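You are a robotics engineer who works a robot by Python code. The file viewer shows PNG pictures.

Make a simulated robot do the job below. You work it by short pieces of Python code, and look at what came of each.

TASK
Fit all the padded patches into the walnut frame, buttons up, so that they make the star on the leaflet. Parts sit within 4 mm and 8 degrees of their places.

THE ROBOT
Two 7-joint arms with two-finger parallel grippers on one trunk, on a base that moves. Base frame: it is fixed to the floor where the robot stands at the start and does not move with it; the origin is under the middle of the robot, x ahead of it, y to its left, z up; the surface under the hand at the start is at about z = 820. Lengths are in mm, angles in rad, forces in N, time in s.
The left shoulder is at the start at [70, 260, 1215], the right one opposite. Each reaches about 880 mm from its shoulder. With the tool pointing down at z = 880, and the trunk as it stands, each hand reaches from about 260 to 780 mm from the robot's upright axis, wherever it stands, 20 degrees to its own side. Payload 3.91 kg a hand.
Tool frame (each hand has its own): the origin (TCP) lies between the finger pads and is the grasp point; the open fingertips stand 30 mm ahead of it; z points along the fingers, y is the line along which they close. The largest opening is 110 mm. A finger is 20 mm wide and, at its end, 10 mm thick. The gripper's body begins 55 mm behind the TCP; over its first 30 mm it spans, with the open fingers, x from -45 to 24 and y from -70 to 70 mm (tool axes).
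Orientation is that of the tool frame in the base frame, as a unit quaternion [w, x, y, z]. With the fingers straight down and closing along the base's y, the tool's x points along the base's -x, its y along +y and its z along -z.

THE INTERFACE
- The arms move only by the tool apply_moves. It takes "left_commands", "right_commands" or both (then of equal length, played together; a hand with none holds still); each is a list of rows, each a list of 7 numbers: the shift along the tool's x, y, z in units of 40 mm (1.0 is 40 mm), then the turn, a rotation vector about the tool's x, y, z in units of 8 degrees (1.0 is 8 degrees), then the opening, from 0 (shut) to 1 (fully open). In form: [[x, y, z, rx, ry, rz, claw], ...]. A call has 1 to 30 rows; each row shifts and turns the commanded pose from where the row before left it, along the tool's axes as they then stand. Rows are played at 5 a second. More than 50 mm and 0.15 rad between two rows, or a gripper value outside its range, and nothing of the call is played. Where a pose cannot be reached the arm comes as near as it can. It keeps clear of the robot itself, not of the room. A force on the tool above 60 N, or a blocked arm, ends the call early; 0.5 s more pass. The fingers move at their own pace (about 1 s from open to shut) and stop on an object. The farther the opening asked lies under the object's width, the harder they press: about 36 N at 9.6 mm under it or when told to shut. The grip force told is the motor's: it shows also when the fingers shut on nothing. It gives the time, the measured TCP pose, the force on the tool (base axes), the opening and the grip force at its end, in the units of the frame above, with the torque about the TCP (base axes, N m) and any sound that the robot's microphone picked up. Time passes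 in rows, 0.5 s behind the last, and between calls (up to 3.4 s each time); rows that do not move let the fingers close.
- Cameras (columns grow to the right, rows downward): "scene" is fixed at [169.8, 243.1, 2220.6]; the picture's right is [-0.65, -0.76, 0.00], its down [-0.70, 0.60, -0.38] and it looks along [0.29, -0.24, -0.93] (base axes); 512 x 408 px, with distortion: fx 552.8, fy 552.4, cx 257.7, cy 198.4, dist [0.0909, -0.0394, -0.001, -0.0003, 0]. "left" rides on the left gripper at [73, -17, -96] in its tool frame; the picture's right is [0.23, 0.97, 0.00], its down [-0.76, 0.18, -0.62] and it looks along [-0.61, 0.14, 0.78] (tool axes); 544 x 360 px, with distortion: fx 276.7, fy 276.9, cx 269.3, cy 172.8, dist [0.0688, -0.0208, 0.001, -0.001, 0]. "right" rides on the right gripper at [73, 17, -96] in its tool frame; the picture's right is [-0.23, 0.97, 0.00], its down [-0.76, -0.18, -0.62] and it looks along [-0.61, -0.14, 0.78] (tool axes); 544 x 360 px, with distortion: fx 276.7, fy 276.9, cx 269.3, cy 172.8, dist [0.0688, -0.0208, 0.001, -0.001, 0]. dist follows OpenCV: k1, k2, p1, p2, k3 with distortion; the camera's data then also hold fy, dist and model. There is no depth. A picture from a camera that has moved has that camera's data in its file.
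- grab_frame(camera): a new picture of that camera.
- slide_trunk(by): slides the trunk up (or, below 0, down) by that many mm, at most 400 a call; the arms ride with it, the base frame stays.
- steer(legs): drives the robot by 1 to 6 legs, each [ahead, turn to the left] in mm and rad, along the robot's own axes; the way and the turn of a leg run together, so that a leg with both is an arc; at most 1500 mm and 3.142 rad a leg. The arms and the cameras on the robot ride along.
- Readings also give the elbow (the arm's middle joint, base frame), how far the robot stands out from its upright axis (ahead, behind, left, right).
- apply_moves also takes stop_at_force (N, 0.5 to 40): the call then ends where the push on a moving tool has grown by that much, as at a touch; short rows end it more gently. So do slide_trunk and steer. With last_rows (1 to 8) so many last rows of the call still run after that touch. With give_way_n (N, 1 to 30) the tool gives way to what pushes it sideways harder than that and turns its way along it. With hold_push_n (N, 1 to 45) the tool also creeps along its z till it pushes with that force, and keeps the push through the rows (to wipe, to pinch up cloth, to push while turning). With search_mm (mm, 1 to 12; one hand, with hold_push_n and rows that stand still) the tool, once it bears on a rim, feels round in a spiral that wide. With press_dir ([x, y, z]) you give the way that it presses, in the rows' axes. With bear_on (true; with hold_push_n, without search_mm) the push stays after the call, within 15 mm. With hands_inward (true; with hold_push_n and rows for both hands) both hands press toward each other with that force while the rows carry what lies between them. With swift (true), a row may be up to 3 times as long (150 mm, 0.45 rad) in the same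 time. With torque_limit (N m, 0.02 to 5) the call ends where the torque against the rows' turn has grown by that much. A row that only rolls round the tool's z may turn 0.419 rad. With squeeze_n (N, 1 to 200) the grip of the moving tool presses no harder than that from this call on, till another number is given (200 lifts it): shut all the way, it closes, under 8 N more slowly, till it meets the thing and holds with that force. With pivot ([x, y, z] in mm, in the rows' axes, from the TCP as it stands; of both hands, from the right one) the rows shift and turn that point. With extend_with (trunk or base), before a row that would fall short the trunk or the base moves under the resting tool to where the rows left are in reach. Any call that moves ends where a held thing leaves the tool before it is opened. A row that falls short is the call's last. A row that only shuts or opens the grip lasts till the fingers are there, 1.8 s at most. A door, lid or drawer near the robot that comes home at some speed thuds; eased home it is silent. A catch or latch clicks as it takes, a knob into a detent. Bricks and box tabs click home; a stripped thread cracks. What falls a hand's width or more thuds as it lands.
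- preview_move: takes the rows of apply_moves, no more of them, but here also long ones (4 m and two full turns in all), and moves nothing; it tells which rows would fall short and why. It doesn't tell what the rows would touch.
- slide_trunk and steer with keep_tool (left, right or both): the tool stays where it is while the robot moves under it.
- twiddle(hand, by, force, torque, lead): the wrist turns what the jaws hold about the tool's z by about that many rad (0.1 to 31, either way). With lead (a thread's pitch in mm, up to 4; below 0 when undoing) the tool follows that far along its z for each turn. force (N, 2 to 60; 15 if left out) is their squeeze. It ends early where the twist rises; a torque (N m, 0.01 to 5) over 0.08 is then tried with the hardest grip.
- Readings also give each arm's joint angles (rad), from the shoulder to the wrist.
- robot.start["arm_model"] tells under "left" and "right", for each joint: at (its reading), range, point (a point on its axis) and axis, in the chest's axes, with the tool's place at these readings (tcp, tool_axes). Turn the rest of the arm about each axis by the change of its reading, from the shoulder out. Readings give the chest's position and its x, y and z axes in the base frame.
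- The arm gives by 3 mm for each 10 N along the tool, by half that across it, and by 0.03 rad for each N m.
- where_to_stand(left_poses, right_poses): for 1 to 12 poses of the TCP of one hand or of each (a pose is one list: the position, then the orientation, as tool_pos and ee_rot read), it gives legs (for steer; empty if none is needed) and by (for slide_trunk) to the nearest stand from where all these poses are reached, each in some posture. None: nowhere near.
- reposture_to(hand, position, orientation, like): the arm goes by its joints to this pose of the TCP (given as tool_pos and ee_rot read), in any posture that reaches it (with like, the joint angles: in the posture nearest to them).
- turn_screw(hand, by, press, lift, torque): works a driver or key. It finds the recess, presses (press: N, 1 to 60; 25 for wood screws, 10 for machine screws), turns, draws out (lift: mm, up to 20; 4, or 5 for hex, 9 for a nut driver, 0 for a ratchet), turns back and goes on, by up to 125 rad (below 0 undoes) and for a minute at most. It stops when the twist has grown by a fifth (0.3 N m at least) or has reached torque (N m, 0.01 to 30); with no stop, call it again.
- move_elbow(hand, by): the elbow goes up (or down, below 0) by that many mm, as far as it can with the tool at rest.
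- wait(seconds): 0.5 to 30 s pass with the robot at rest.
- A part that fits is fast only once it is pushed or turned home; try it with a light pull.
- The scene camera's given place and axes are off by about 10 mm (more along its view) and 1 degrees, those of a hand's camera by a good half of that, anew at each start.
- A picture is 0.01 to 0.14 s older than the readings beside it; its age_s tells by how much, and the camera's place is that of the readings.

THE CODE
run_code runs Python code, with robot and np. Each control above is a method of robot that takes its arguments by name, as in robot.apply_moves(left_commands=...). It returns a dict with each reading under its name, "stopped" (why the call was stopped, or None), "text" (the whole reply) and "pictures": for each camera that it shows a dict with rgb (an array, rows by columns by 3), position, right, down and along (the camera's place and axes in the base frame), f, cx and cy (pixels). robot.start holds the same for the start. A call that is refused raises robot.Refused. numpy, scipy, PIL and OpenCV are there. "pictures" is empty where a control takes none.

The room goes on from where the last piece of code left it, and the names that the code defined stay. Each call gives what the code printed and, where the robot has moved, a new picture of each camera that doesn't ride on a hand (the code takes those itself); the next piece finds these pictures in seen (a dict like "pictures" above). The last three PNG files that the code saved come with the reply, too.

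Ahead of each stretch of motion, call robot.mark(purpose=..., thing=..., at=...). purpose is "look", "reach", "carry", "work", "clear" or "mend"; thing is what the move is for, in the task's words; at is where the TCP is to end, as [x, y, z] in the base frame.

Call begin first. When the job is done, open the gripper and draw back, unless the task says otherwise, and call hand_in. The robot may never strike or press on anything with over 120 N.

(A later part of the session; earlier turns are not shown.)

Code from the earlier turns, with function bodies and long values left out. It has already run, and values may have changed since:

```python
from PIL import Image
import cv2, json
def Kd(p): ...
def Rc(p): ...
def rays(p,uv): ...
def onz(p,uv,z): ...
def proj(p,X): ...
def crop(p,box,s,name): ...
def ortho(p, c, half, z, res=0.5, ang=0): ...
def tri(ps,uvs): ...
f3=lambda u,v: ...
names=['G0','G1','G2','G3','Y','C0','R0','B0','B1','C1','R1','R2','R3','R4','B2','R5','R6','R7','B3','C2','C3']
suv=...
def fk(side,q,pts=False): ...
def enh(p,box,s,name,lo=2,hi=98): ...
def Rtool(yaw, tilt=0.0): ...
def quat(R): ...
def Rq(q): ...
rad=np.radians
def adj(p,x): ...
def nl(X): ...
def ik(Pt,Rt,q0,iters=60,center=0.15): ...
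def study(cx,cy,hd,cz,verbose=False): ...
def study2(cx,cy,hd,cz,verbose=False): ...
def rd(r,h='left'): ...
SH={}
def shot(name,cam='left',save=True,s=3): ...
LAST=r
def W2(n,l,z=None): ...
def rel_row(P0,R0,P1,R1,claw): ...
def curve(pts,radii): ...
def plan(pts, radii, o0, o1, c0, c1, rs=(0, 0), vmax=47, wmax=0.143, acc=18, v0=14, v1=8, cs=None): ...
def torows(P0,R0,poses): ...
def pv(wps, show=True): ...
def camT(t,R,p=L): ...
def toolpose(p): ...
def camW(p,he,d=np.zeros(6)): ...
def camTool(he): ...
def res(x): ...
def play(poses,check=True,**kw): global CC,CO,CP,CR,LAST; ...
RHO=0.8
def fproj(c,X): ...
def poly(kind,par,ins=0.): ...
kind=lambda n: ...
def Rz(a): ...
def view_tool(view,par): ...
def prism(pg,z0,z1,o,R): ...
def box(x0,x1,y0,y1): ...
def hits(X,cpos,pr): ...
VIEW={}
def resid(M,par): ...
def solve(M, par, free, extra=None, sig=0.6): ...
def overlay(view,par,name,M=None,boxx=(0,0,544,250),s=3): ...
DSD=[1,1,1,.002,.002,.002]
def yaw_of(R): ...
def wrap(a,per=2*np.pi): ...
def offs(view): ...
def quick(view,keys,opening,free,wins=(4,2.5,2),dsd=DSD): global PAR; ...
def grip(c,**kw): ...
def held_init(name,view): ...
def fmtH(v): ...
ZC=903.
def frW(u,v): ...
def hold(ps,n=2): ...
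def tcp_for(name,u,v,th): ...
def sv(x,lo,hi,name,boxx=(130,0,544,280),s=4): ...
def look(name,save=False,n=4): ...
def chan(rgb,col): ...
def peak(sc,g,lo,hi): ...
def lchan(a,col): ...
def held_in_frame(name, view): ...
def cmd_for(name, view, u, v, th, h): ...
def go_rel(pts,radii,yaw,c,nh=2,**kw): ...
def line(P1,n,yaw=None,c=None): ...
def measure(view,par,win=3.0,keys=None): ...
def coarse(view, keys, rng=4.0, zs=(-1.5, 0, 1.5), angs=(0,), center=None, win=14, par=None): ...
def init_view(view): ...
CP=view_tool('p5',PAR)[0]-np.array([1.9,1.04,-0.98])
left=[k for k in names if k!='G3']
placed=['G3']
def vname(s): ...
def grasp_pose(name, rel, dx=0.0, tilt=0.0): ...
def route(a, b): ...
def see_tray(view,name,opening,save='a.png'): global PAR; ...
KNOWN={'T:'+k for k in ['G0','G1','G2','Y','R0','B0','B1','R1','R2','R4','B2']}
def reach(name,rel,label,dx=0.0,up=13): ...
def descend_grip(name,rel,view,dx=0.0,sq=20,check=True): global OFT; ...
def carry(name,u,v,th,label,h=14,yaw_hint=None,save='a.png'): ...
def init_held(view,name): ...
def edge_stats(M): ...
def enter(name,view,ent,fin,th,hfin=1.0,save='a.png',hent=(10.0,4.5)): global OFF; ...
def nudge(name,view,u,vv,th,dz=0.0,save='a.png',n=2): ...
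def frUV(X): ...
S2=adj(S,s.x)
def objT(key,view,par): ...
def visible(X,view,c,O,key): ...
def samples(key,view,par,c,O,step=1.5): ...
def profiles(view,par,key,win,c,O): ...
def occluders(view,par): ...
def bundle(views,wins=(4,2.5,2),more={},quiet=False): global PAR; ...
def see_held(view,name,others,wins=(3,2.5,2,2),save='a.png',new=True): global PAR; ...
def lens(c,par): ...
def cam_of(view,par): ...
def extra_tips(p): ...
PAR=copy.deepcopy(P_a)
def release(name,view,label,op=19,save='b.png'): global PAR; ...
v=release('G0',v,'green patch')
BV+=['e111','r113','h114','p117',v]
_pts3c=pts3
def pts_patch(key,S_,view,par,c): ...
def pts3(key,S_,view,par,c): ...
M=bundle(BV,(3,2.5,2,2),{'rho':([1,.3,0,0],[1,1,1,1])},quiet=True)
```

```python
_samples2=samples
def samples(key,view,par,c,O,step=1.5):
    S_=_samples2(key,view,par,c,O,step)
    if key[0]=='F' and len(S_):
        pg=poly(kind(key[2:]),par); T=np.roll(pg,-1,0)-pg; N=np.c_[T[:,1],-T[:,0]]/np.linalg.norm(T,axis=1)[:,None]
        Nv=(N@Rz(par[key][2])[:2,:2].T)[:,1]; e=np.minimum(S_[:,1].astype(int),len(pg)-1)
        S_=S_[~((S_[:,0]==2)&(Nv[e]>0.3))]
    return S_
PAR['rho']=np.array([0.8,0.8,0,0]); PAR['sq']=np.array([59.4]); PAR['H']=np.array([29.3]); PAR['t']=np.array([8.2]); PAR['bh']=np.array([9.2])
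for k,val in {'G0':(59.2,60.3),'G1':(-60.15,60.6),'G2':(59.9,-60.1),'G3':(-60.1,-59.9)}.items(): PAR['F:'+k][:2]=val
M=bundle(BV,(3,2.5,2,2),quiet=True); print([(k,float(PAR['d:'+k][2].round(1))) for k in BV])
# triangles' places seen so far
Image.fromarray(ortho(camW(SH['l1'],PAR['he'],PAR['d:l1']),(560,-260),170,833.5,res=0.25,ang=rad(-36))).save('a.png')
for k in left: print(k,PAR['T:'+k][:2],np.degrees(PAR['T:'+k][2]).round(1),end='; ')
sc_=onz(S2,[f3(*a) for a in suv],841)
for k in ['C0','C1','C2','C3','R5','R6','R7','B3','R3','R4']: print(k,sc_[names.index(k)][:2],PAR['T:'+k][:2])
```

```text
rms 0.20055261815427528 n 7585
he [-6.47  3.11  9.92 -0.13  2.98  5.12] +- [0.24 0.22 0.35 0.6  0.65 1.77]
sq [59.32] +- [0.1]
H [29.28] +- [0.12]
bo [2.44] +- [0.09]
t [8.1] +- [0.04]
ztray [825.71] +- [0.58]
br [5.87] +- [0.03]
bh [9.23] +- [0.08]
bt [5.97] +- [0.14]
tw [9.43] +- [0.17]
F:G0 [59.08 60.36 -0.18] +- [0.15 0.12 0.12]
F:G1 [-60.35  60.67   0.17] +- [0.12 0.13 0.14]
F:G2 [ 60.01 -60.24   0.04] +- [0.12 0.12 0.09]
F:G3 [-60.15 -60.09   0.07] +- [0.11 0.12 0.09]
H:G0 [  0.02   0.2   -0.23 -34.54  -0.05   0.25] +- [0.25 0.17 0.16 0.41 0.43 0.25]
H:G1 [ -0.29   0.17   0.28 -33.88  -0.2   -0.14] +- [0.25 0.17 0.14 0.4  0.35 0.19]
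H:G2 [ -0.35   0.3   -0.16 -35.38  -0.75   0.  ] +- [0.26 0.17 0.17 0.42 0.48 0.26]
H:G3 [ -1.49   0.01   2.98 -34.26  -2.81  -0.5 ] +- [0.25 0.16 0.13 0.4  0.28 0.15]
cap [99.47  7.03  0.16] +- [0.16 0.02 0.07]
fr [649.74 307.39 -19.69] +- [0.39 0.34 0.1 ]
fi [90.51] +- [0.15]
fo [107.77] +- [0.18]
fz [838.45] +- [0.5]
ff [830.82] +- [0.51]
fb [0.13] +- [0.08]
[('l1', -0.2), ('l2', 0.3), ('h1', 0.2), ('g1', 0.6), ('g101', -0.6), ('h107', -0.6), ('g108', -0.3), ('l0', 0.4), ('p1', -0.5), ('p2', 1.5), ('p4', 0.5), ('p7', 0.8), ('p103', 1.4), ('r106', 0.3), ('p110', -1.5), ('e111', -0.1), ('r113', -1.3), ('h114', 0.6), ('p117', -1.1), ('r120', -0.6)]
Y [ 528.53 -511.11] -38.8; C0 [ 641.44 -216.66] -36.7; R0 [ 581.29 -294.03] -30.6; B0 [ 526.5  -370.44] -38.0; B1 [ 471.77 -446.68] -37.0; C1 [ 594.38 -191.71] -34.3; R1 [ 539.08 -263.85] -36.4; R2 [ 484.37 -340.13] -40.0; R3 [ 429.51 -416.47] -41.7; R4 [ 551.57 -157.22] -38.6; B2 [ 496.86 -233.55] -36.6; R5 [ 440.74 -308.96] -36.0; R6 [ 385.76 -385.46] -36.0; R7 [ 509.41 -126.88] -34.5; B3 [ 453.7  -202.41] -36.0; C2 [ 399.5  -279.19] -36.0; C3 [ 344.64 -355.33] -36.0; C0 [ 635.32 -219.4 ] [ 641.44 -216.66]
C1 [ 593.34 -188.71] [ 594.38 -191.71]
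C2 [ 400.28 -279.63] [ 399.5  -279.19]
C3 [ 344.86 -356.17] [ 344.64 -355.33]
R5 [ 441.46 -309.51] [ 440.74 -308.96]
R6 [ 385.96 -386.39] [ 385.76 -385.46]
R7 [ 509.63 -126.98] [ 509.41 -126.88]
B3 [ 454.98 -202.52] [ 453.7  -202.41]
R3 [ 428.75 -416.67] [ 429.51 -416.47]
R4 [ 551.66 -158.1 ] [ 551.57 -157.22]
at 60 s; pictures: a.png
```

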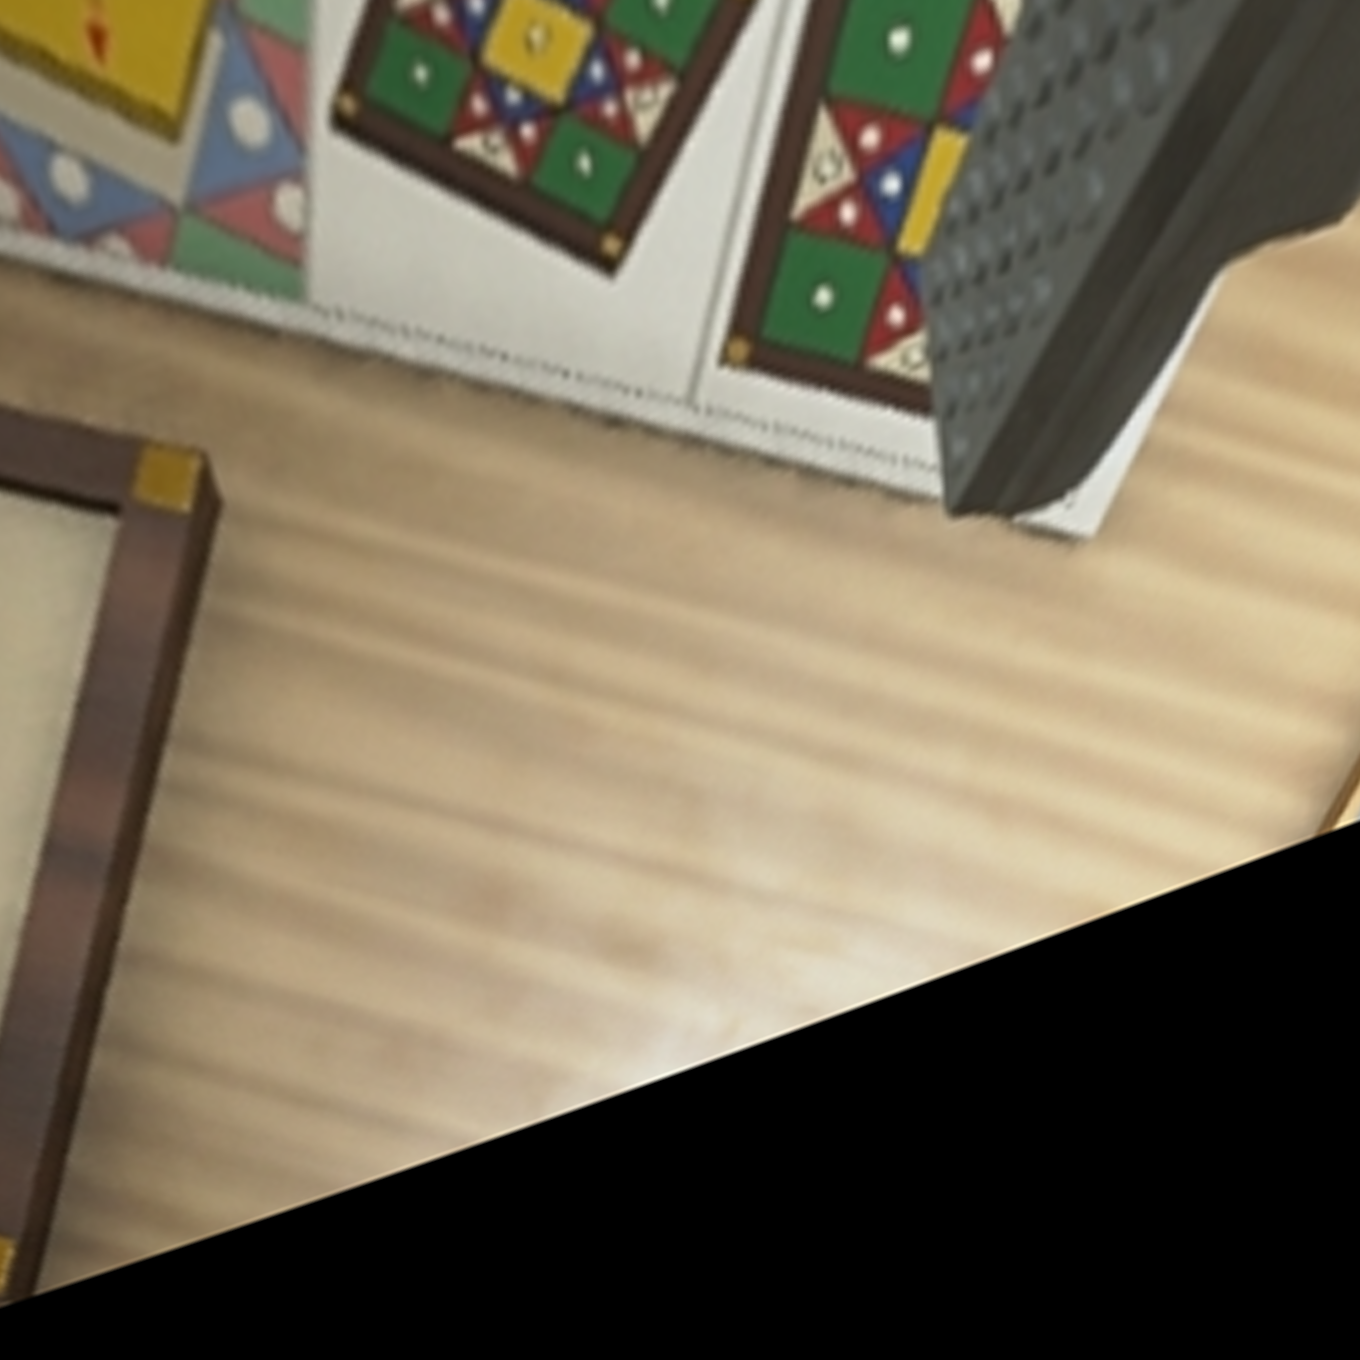

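```python
for k,xy in {'C0':(634.5,-218.3),'C1':(592.6,-188.0),'C2':(400,-279.4),'C3':(344.8,-355.8),'R5':(441.3,-309.2),'R6':(385.9,-386),'B3':(454.5,-202.5)}.items(): PAR['T:'+k][:2]=xy
sc=seen['scene']; q=dict(S2); q['rgb']=sc['rgb']
ims=[]
for z in (1065,):
    im=ortho(q,frW(60,60),160,z,res=0.25,ang=PAR['fr'][2]); n=im.shape[0]
    for dv in (0,50,60,70,92): x=int(n/2-dv/0.25); cv2.line(im,(x,0),(x,n),(255,255,0) if dv<92 else (255,0,0),1)
    cv2.line(im,(0,n//2),(n,n//2),(255,255,0),1); Image.fromarray((255*(im/255.)**0.6).astype(np.uint8)).save('a.png')
print(LAST['stands out'])
```

```text
[528.0, 284.0, 893.0, 561.0]
at 60 s; pictures: a.png
```

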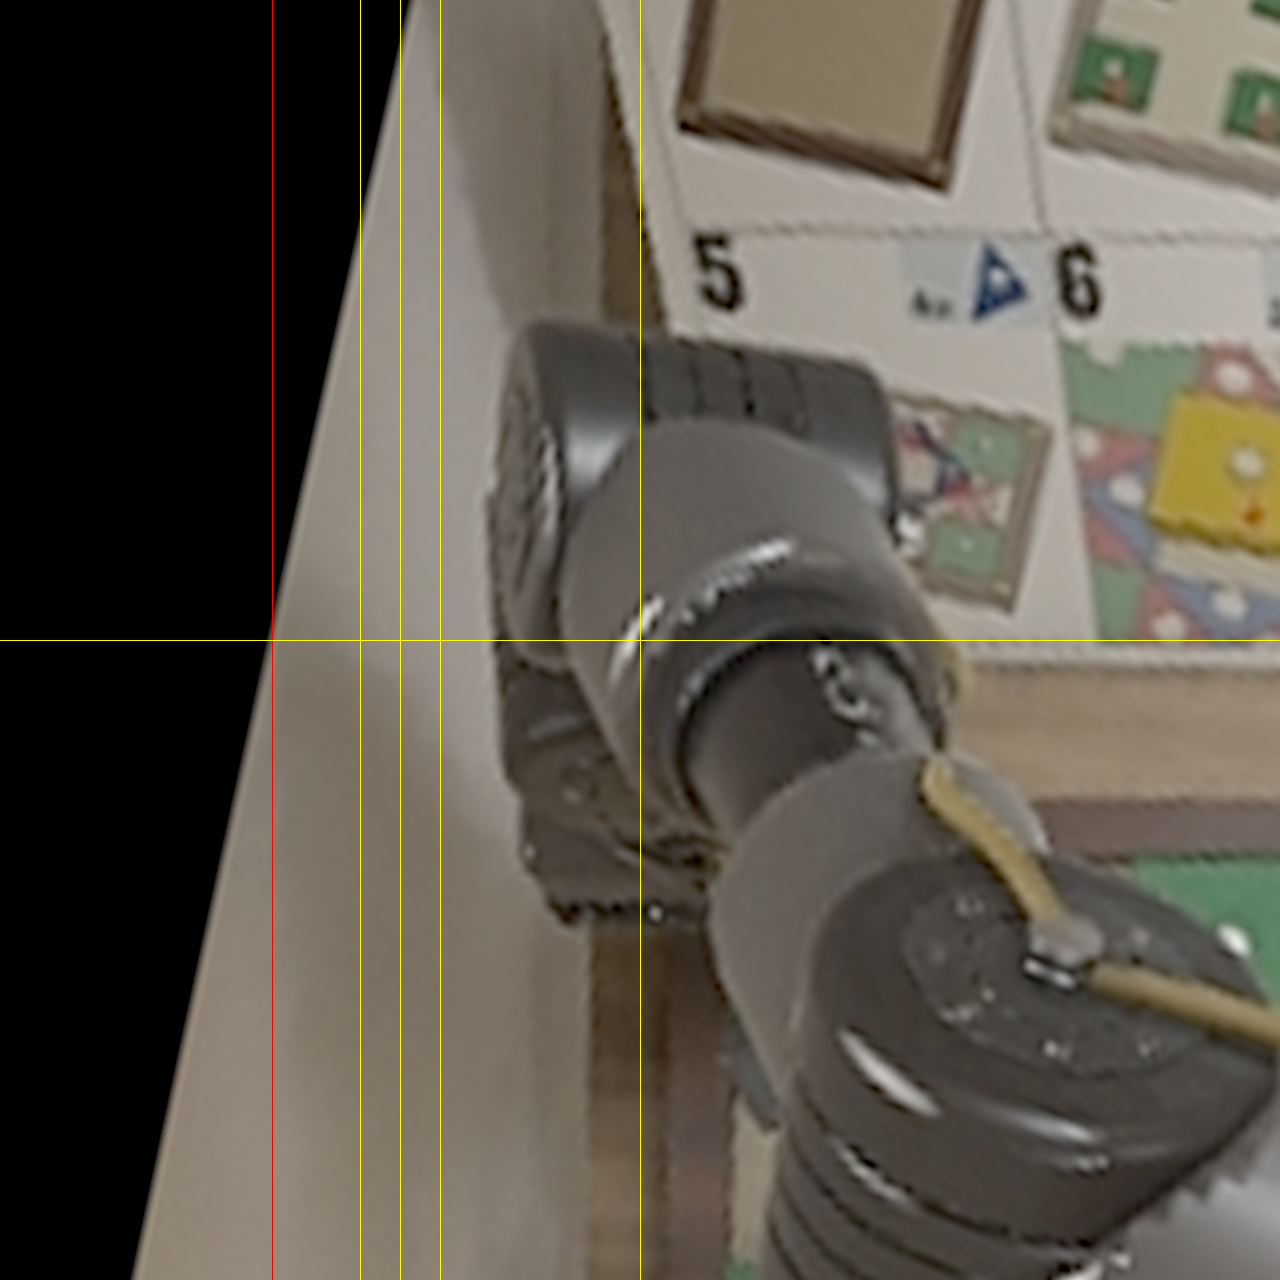

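```python
KNOWN|={'T:R3','T:R7'}
v=reach('C0',0,'cream patch')
enh(SH[v],(190,40,360,190),8,'b.png',0,100)
```

```text
t 63.6 rows 17 stop None cmd [ 630.59 -218.96  881.68] err [3.51 1.96 0.92] rot_err(mrad) [4.43 0.64 5.98] F [-1.1, -0.2, -0.3] open 19.5 grip 0.1 q [1.578, 1.127, -1.833, 1.765, -1.323, -0.044, 2.616]
h121 rms 0.19 top in hand [  0.78   0.38 -47.8 ] rel 0.9 offs [ 4.62  1.48 -0.06] moved [-0.13 -0.64 -0.42]
at 64 s; pictures: scene, a.png, b.png
```

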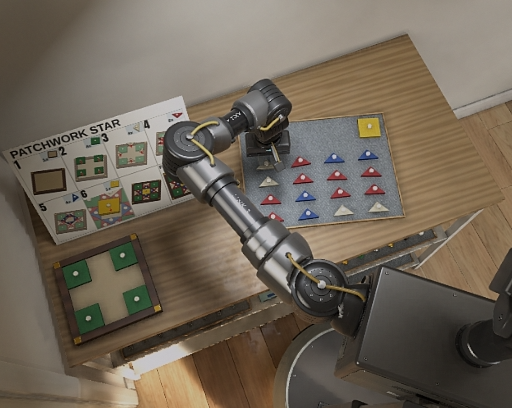

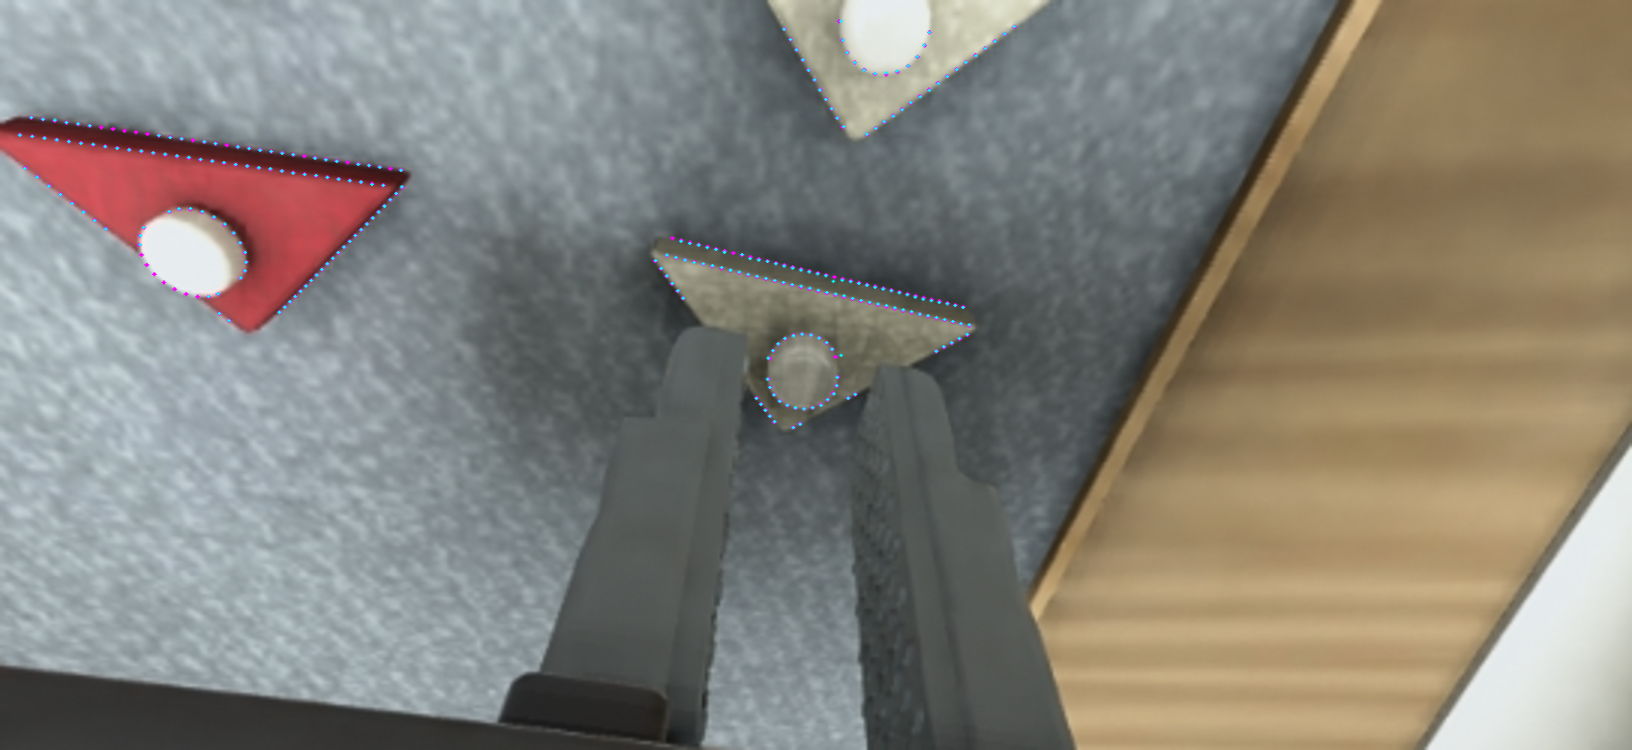

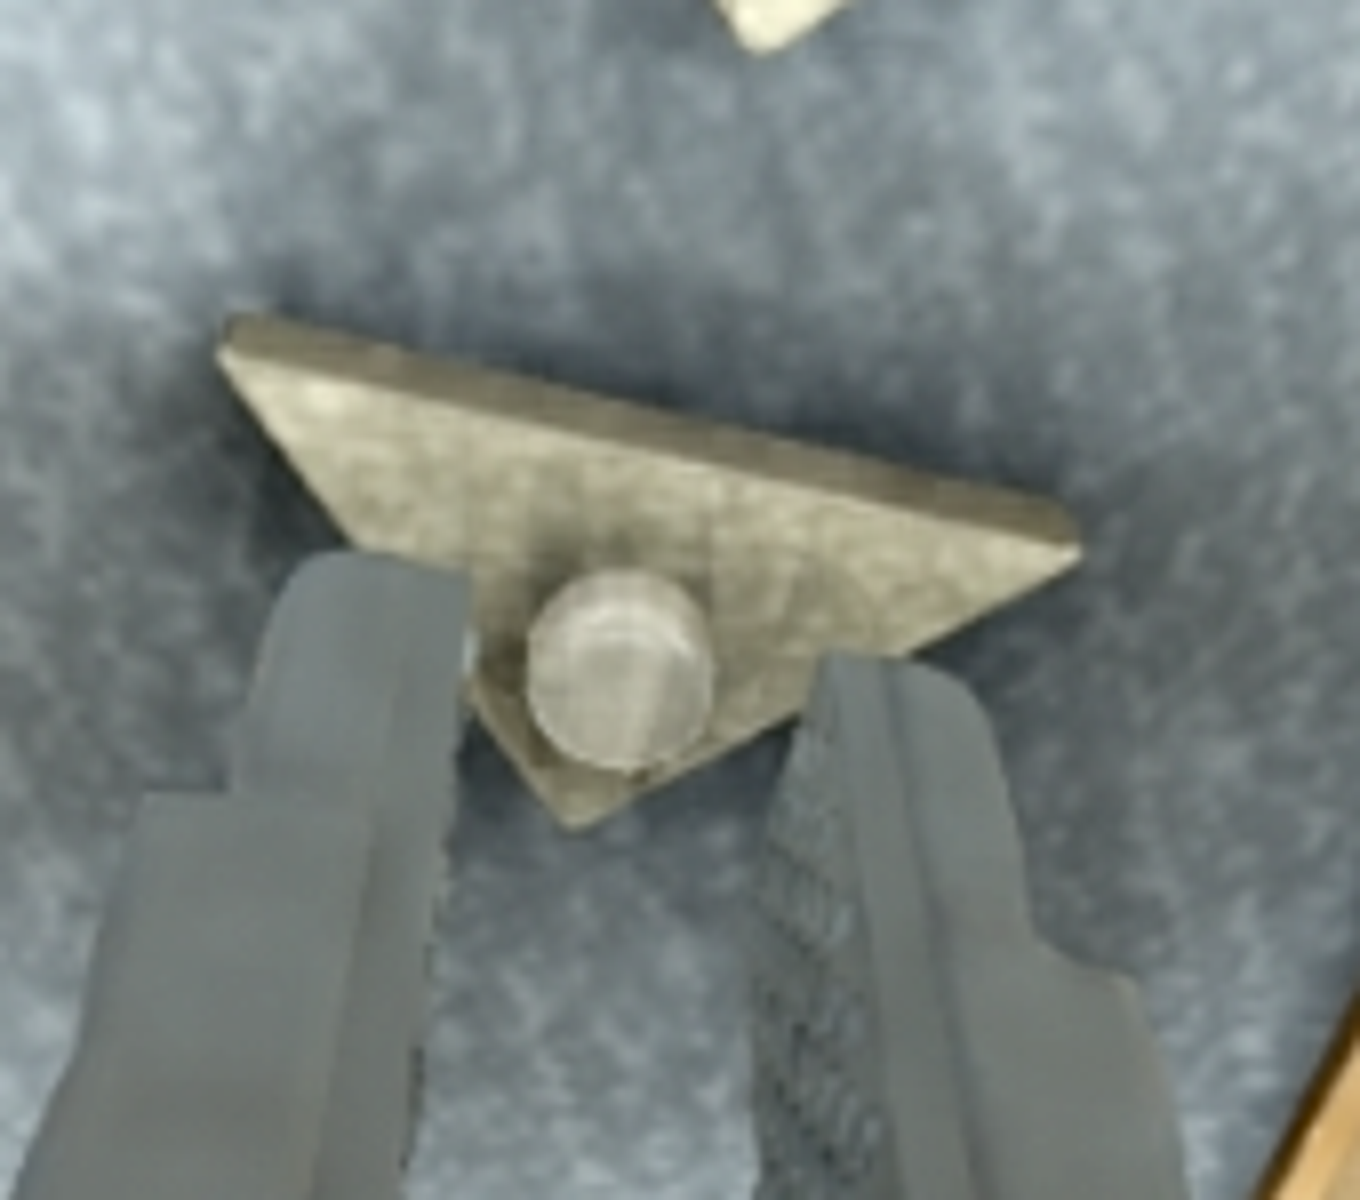

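```python
descend_grip('C0',0,v)
OFF=np.array([1.5,0.5,-1.2])
v=carry('C0',75,0,np.pi,'cream patch',yaw_hint=rad(-200))
enh(SH[v],(190,40,360,190),8,'c.png',0,100)
```

```text
t 64.3 rows 2 stop None cmd [ 631.35 -218.82  867.88] err [3.35 3.82 0.62] rot_err(mrad) [ 3.14 -3.18  6.3 ] F [0.7, -0.1, -0.2] open 19.5 grip 0.0 q [1.545, 1.124, -1.838, 1.752, -1.288, -0.066, 2.594]
g122 rms 0.20 top in hand [  0.51   0.29 -33.93] rel 0.1 offs [ 4.08  1.3  -0.14] moved [ 0.06 -0.14 -0.21]
t 65.3 rows 1 stop None cmd [ 631.35 -218.82  867.88] err [4.25 1.92 0.82] rot_err(mrad) [ 3.79 -1.29  6.3 ] F [0.1, 0.6, -0.1] open 10.6 grip 19.2 q [1.545, 1.124, -1.836, 1.751, -1.29, -0.065, 2.594]
c123 rms 0.14 H [  0.9    0.23  -0.07 -33.99  -0.18  -1.89]
t 70.6 rows 25 stop None cmd [719.79 281.53 888.11] err [-1.49  2.67  0.19] rot_err(mrad) [-2.31 -1.63  6.91] F [-0.1, 0.1, -0.6] open 10.6 grip 19.0 q [1.089, 1.997, -1.794, 1.36, -0.948, 0.319, -1.41]
p124 rms 0.27 H [  0.87   0.11  -0.13 -33.91  -0.02  -1.98] | in frame [76.13  0.5 ] th -179.65 h 14.97 [15.6  14.55 14.5 ] | d [ 2.94 -1.03  0.29 -0.43  3.42 -0.46] offs [ 2.53  0.57 -0.31]
   shifted {'G2': [-0.77, -0.7, -0.15], 'G1': [-0.43, 0.16, 0.09], 'G0': [-1.13, 0.02, 0.01]}
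at 71 s; pictures: scene, b.png, a.png, c.png
```

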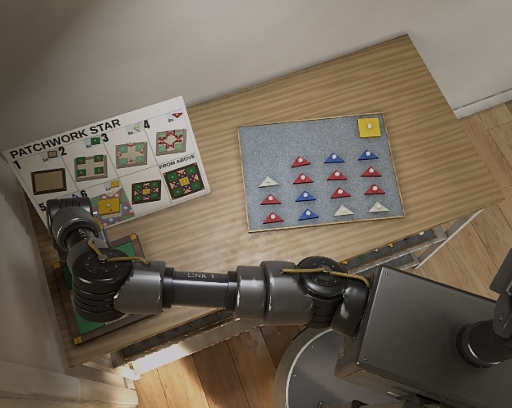

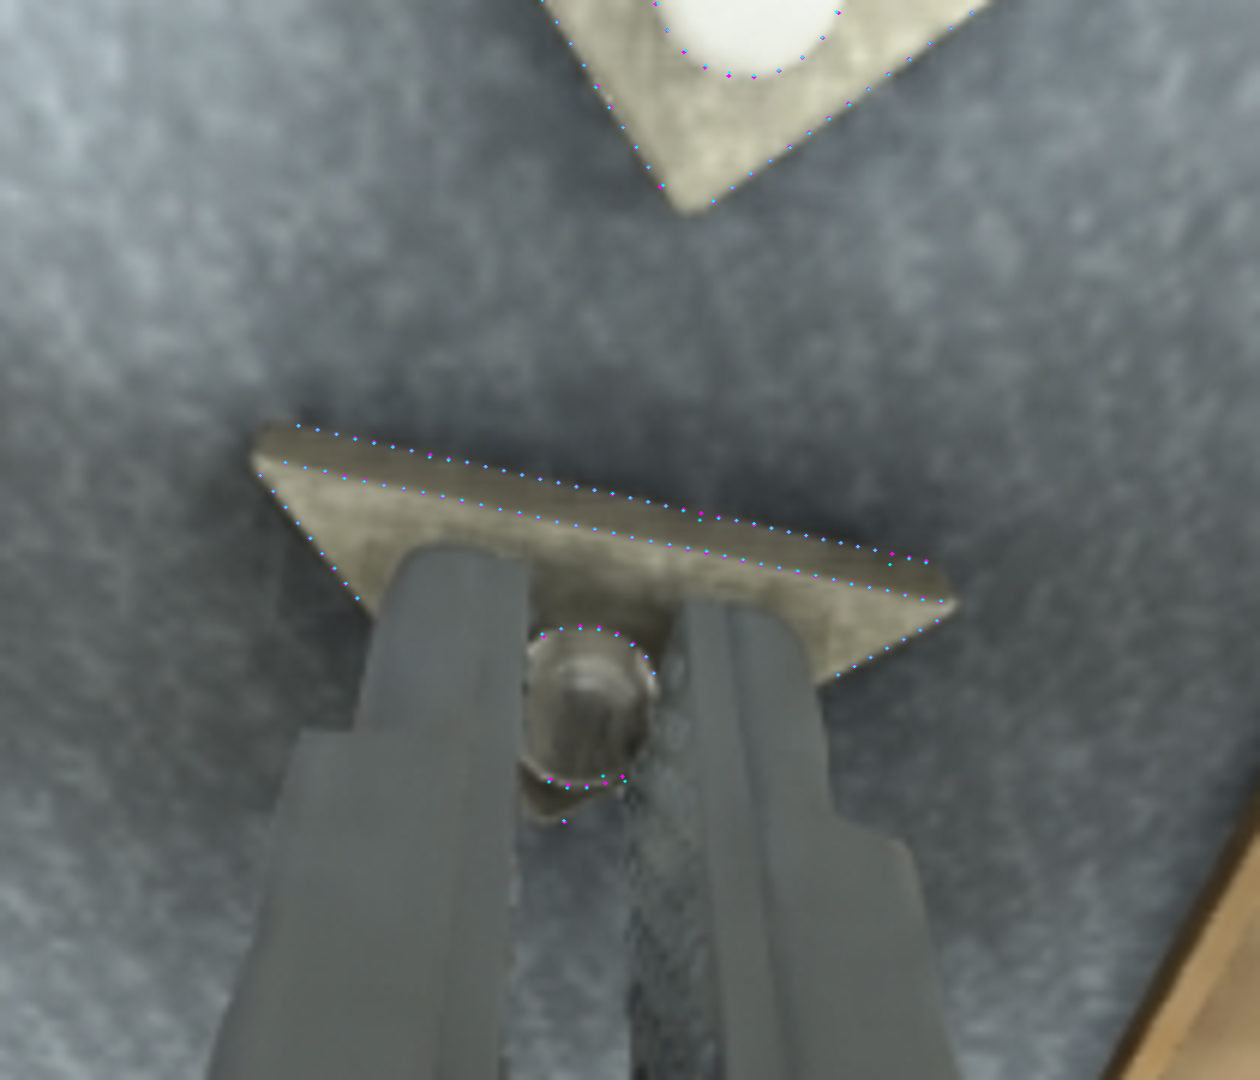

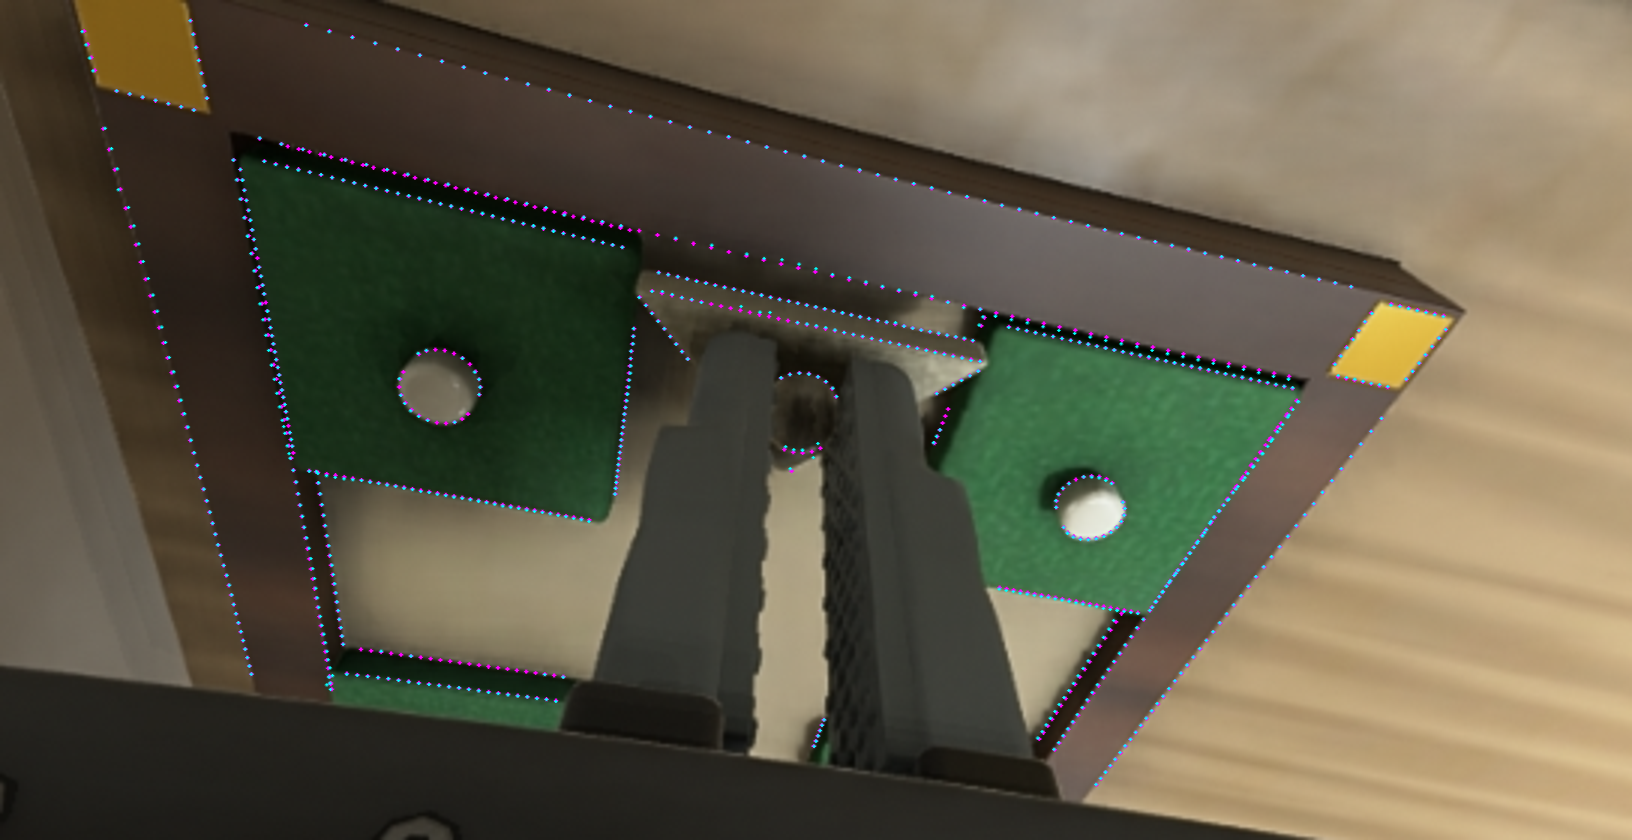

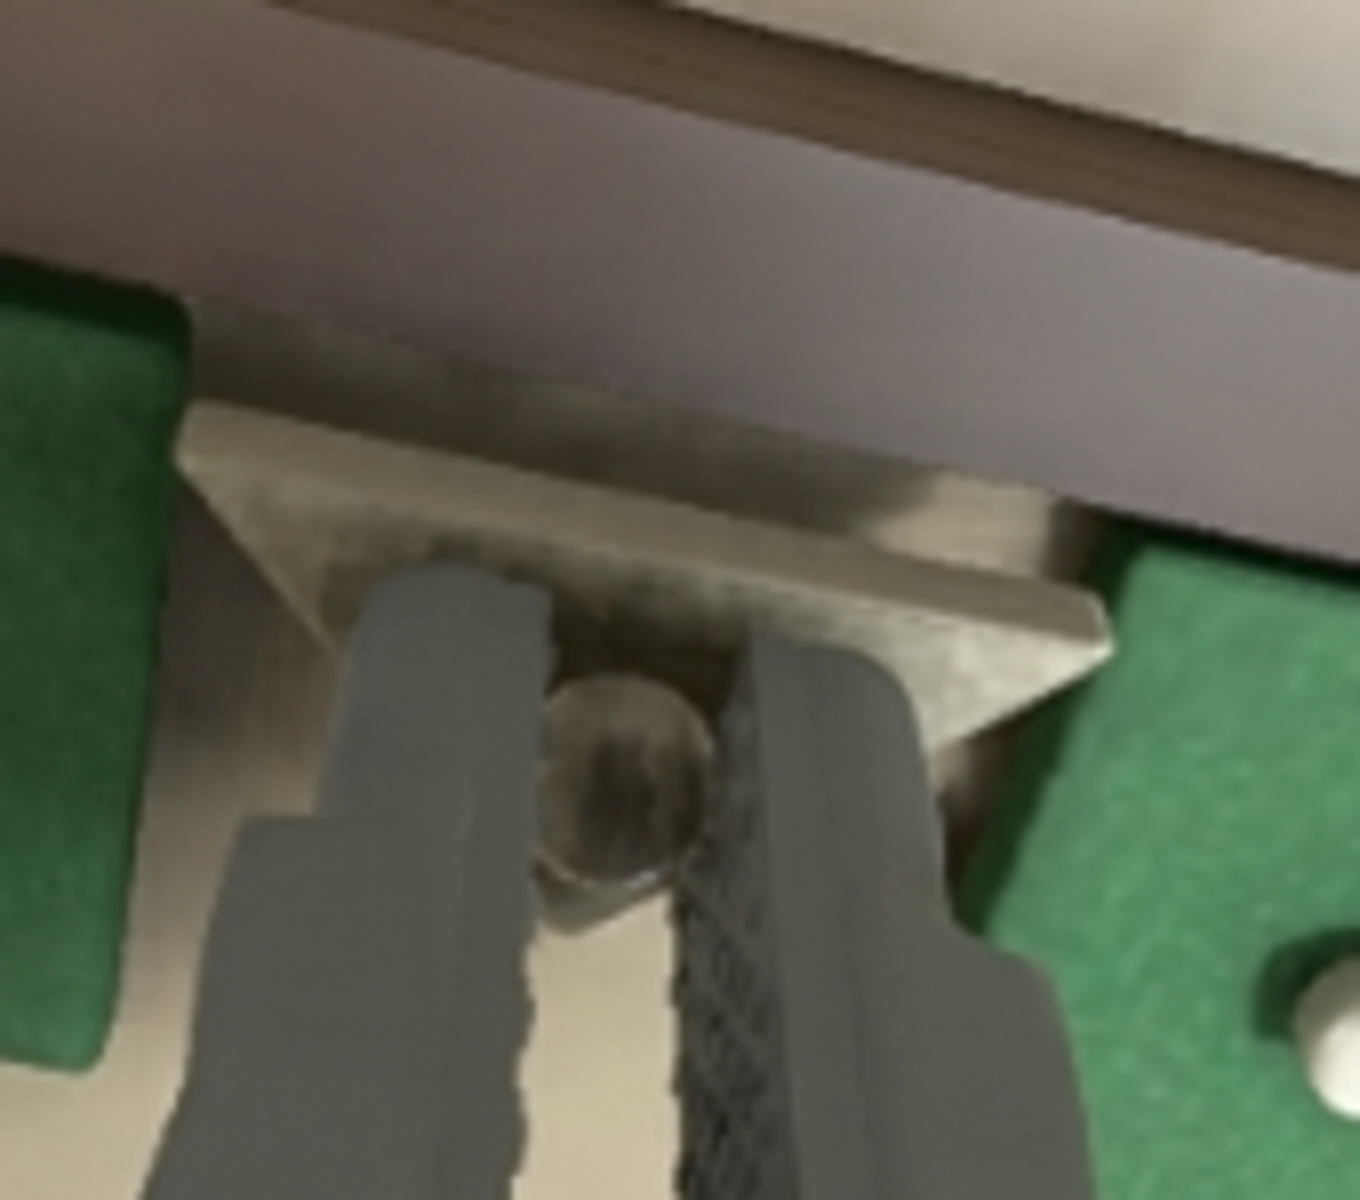

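```python
PAR['fl']=np.array([0.0])
_objT2=objT
def objT(key,view,par):
    o,R=_objT2(key,view,par)
    return (o+[0,0,par['fl'][0]],R) if key[0]=='F' else (o,R)
BV+=['h121','g122','p124']
M=bundle(BV,(3,2.5,2,2),{'rho':([1,1,0,0],[.7,.7,.3,.3]),'fl':(0,1.0)},quiet=True); print([(k,float(PAR['d:'+k][2].round(1))) for k in BV])
print('top above rail',PAR['ff']+PAR['fl']+PAR['t']-PAR['fz'],held_in_frame('C0','p124'))
edge_stats([m for m in M if m[0]=='p124'])
```

```text
rms 0.18498376322240973 n 8914
he [-5.96  3.13  9.72 -0.01  1.3   5.11] +- [0.22 0.22 0.34 0.56 0.63 1.7 ]
sq [59.08] +- [0.13]
H [29.11] +- [0.12]
bo [2.32] +- [0.04]
t [9.28] +- [0.24]
ztray [824.85] +- [0.57]
br [5.83] +- [0.03]
bh [9.3] +- [0.17]
bt [6.02] +- [0.12]
tw [9.49] +- [0.17]
F:G0 [58.29 60.07 -0.19] +- [0.1  0.1  0.08]
F:G1 [-60.57  60.42   0.2 ] +- [0.11 0.12 0.13]
F:G2 [ 59.55 -60.44  -0.01] +- [0.1  0.1  0.08]
F:G3 [-60.45 -60.14   0.12] +- [0.1  0.11 0.09]
H:C0 [  0.55   0.08  -0.15 -33.86  -0.05  -1.4 ] +- [0.36 0.2  0.54 0.71 1.13 0.54]
H:G0 [ -0.52   0.07  -0.23 -33.82  -0.04   0.69] +- [0.23 0.16 0.16 0.41 0.43 0.25]
H:G1 [ -0.83   0.05   0.27 -33.14  -0.26   0.3 ] +- [0.23 0.16 0.14 0.4  0.34 0.19]
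H:G2 [ -0.89   0.19  -0.19 -34.64  -0.88   0.46] +- [0.23 0.17 0.17 0.42 0.46 0.25]
H:G3 [ -2.03  -0.13   2.98 -33.52  -2.83  -0.04] +- [0.22 0.16 0.12 0.39 0.27 0.16]
cap [99.51  7.04  0.18] +- [0.15 0.02 0.06]
fr [649.46 307.58 -19.68] +- [0.34 0.31 0.1 ]
fi [90.54] +- [0.14]
fo [107.85] +- [0.17]
fz [838.44] +- [0.47]
ff [830.78] +- [0.48]
fb [0.17] +- [0.08]
rho [ 0.09  2.25  0.15 -0.12] +- [0.3  0.4  0.05 0.09]
fl [-0.44] +- [0.24]
[('l1', -0.7), ('l2', -0.2), ('h1', -0.1), ('g1', 0.5), ('g101', -0.9), ('h107', -0.8), ('g108', -0.5), ('l0', 0.1), ('p1', -0.7), ('p2', 1.2), ('p4', 0.2), ('p7', 0.7), ('p103', 1.2), ('r106', 0.1), ('p110', -1.3), ('e111', 0.2), ('r113', -1.1), ('h114', 0.3), ('p117', -0.8), ('r120', -0.3), ('h121', 0.7), ('g122', 1.7), ('p124', 0.1)]
top above rail [1.17] (array([76.16,  0.44]), np.float64(-3.135893301080496), np.float64(13.673453298246386), array([14.13, 13.33, 13.37]))
p124 fr [0,0] +0.12(57) [0,1] -0.13(44) [0,3] +0.01(38) [1,1] +0.01(18) [1,3] +0.43(18) [2,0] -0.01(57) [2,1] +0.02(44) [2,3] +0.06(42)
p124 F:G3 [1,0] +0.14(5)
p124 F:G2 [0,1] -0.15(20) [0,2] -0.09(33) [1,0] -0.06(4) [2,3] -0.13(33) [3,0] -0.12(12) [4,0] +0.15(11)
p124 F:G1 [0,0] -0.59(2) [1,3] +0.15(6) [2,3] -0.22(22)
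p124 F:G0 [0,0] +0.13(35) [0,1] -0.07(35) [1,2] +0.15(26) [2,3] +0.01(34) [3,0] -0.23(7) [4,0] +0.03(10)
at 71 s; pictures: none, as the robot has not moved
```

```python
# fold the floor offset into one number
PAR['fw']=PAR['ff'].copy()
_pts3d=_pts3c
def pts3(key,S_,view,par,c):
    if key in('fr','cap'):
        p=dict(par); p['ff']=par['ff']-FLO; p['rho']=np.array([0.8]); return _pts3d(key,S_,view,p,c)
    return pts_patch(key,S_,view,par,c)
FLO=PAR['fl'][0]; PAR['ff']=PAR['ff']+FLO; PAR['fl']=np.array([0.0]); ZTIP=33.4; HSD=[3,3,.1,0.5,.02,.02]
def see_held(view,name,others,wins=(3,2.5,2,2),save='a.png',new=True):
    global PAR
    if new: look(view)
    VIEW[view]=dict(keys=['fr','cap','H:'+name]+['F:'+k for k in others],open=11.5); init_view(view)
    h0=PAR['H:'+name].copy(); h0[4:]*=0.5; P0={k:PAR['F:'+k].copy() for k in others}
    for win in wins:
        M=measure(view,PAR,win); fr_={'d:'+view:(0,DSD),'H:'+name:(h0,HSD)}
        for m in M:
            if m[1][0]=='F': fr_[m[1]]=(P0[m[1][2:]],[.3,.3,.008])
        PAR,SD,rms=solve(M,PAR,fr_)
    uv,th,h,zc=held_in_frame(name,view)
    print(view,'rms %.2f'%rms,'H',fmtH(PAR['H:'+name]),'| in frame',uv,'th %.2f'%np.degrees(th),'h %.2f'%h,zc,'| d',PAR['d:'+view]*[1,1,1,1e3,1e3,1e3],'offs',offs(view)[0])
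    if save: overlay(view,PAR,save,M,(0,0,544,280),3)
    mv={}
    for k in others:
        if np.abs((PAR['F:'+k]-P0[k])*[1,1,25]).max()>0.35: mv[k]=(PAR['F:'+k]*[1,1,57.3]).round(2).tolist()
        else: PAR['F:'+k]=P0[k]
    if mv: print('   shifted to',mv)
    return M
print(held_in_frame('C0','p124'))
v=enter('C0','p124',(75.8,-0.2),(78.0,-0.2),np.pi,hfin=0.3,hent=(11,4.5))
```

```text
(array([76.16,  0.44]), np.float64(-3.135893301080496), np.float64(14.116982249121179), array([14.58, 13.78, 13.81]))
t 71.8 rows 6 stop None cmd [721.3  280.31 874.3 ] err [1.6  1.29 1.3 ] rot_err(mrad) [2.32 1.62 4.38] F [-2.2, 1.5, 0.9] open 10.6 grip 18.7 q [1.101, 1.97, -1.841, 1.339, -0.913, 0.323, -1.408]
   torque [0.02, 0.04, 0.03]
e125 rms 0.18 H [  0.8    0.22  -0.01 -34.29  -0.31  -0.35] | in frame [78.26 -0.14] th -179.99 h 0.80 [0.98 0.44 0.89] | d [ 2.35 -1.1   0.    0.66  3.72 -2.16] offs [2.7  0.67 0.4 ]
at 72 s; pictures: scene, a.png
```

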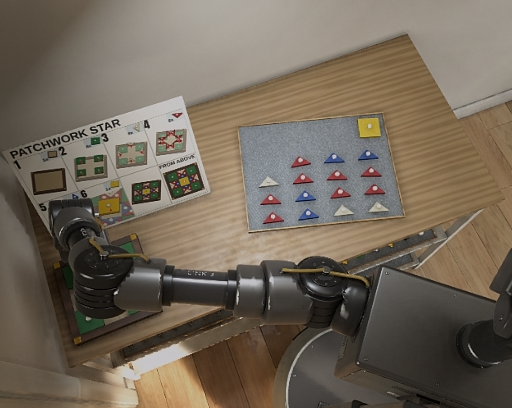

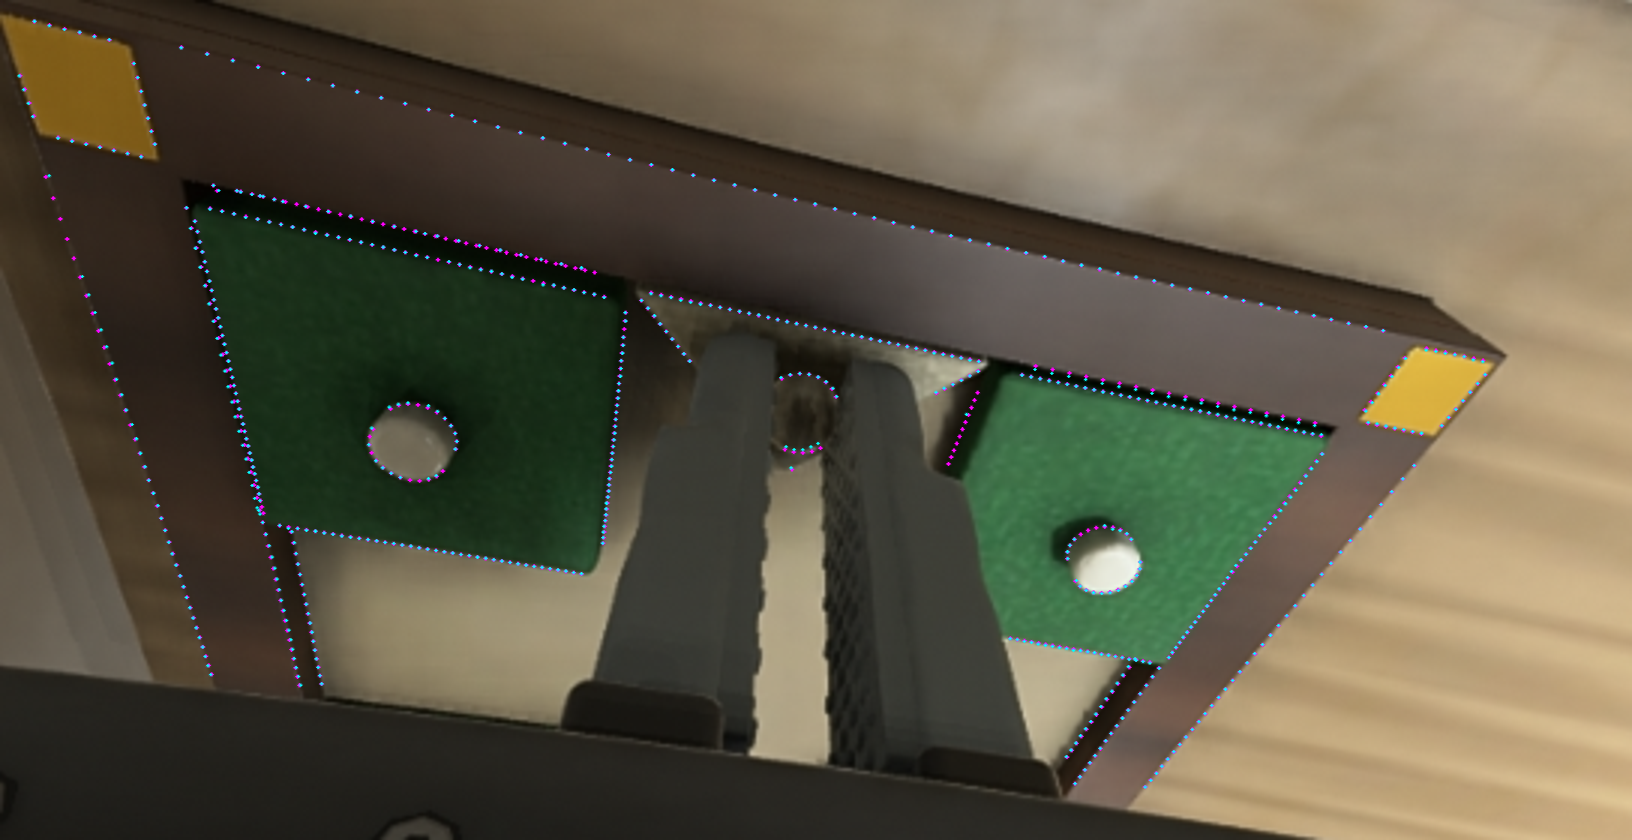

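```python
OFF=offs(v)[0]
v=release('C0',v,'cream patch',save='c.png')
v=reach('C1',-np.pi,'cream patch')
```

```text
t 72.6 rows 1 stop None cmd [721.3  280.31 874.3 ] err [2.6  0.89 0.4 ] rot_err(mrad) [2.32 1.62 4.38] F [0.2, 0.2, -0.6] open 19.6 grip 0.0 q [1.101, 1.969, -1.84, 1.337, -0.913, 0.325, -1.407]
r126 rms 0.21 top in hand z -34.42 {'G2': [59.58, -60.64, -0.09], 'G0': [58.08, 60.01, -0.18], 'C0': [78.11, -0.29, -179.67]}
t 75.7 rows 15 stop None cmd [ 588.6  -188.69  880.59] err [ 1.6   2.09 -0.69] rot_err(mrad) [ 0.73 -4.41  4.69] F [-0.7, -0.3, 0.6] open 19.6 grip 0.0 q [1.497, 1.203, -1.752, 1.995, -1.354, -0.131, -0.33]
h127 rms 0.15 top in hand [ -0.49  -1.68 -46.08] rel -179.5 offs [ 3.09  0.47 -0.39] moved [0.06 0.01 0.05]
at 76 s; pictures: scene, c.png, a.png
```

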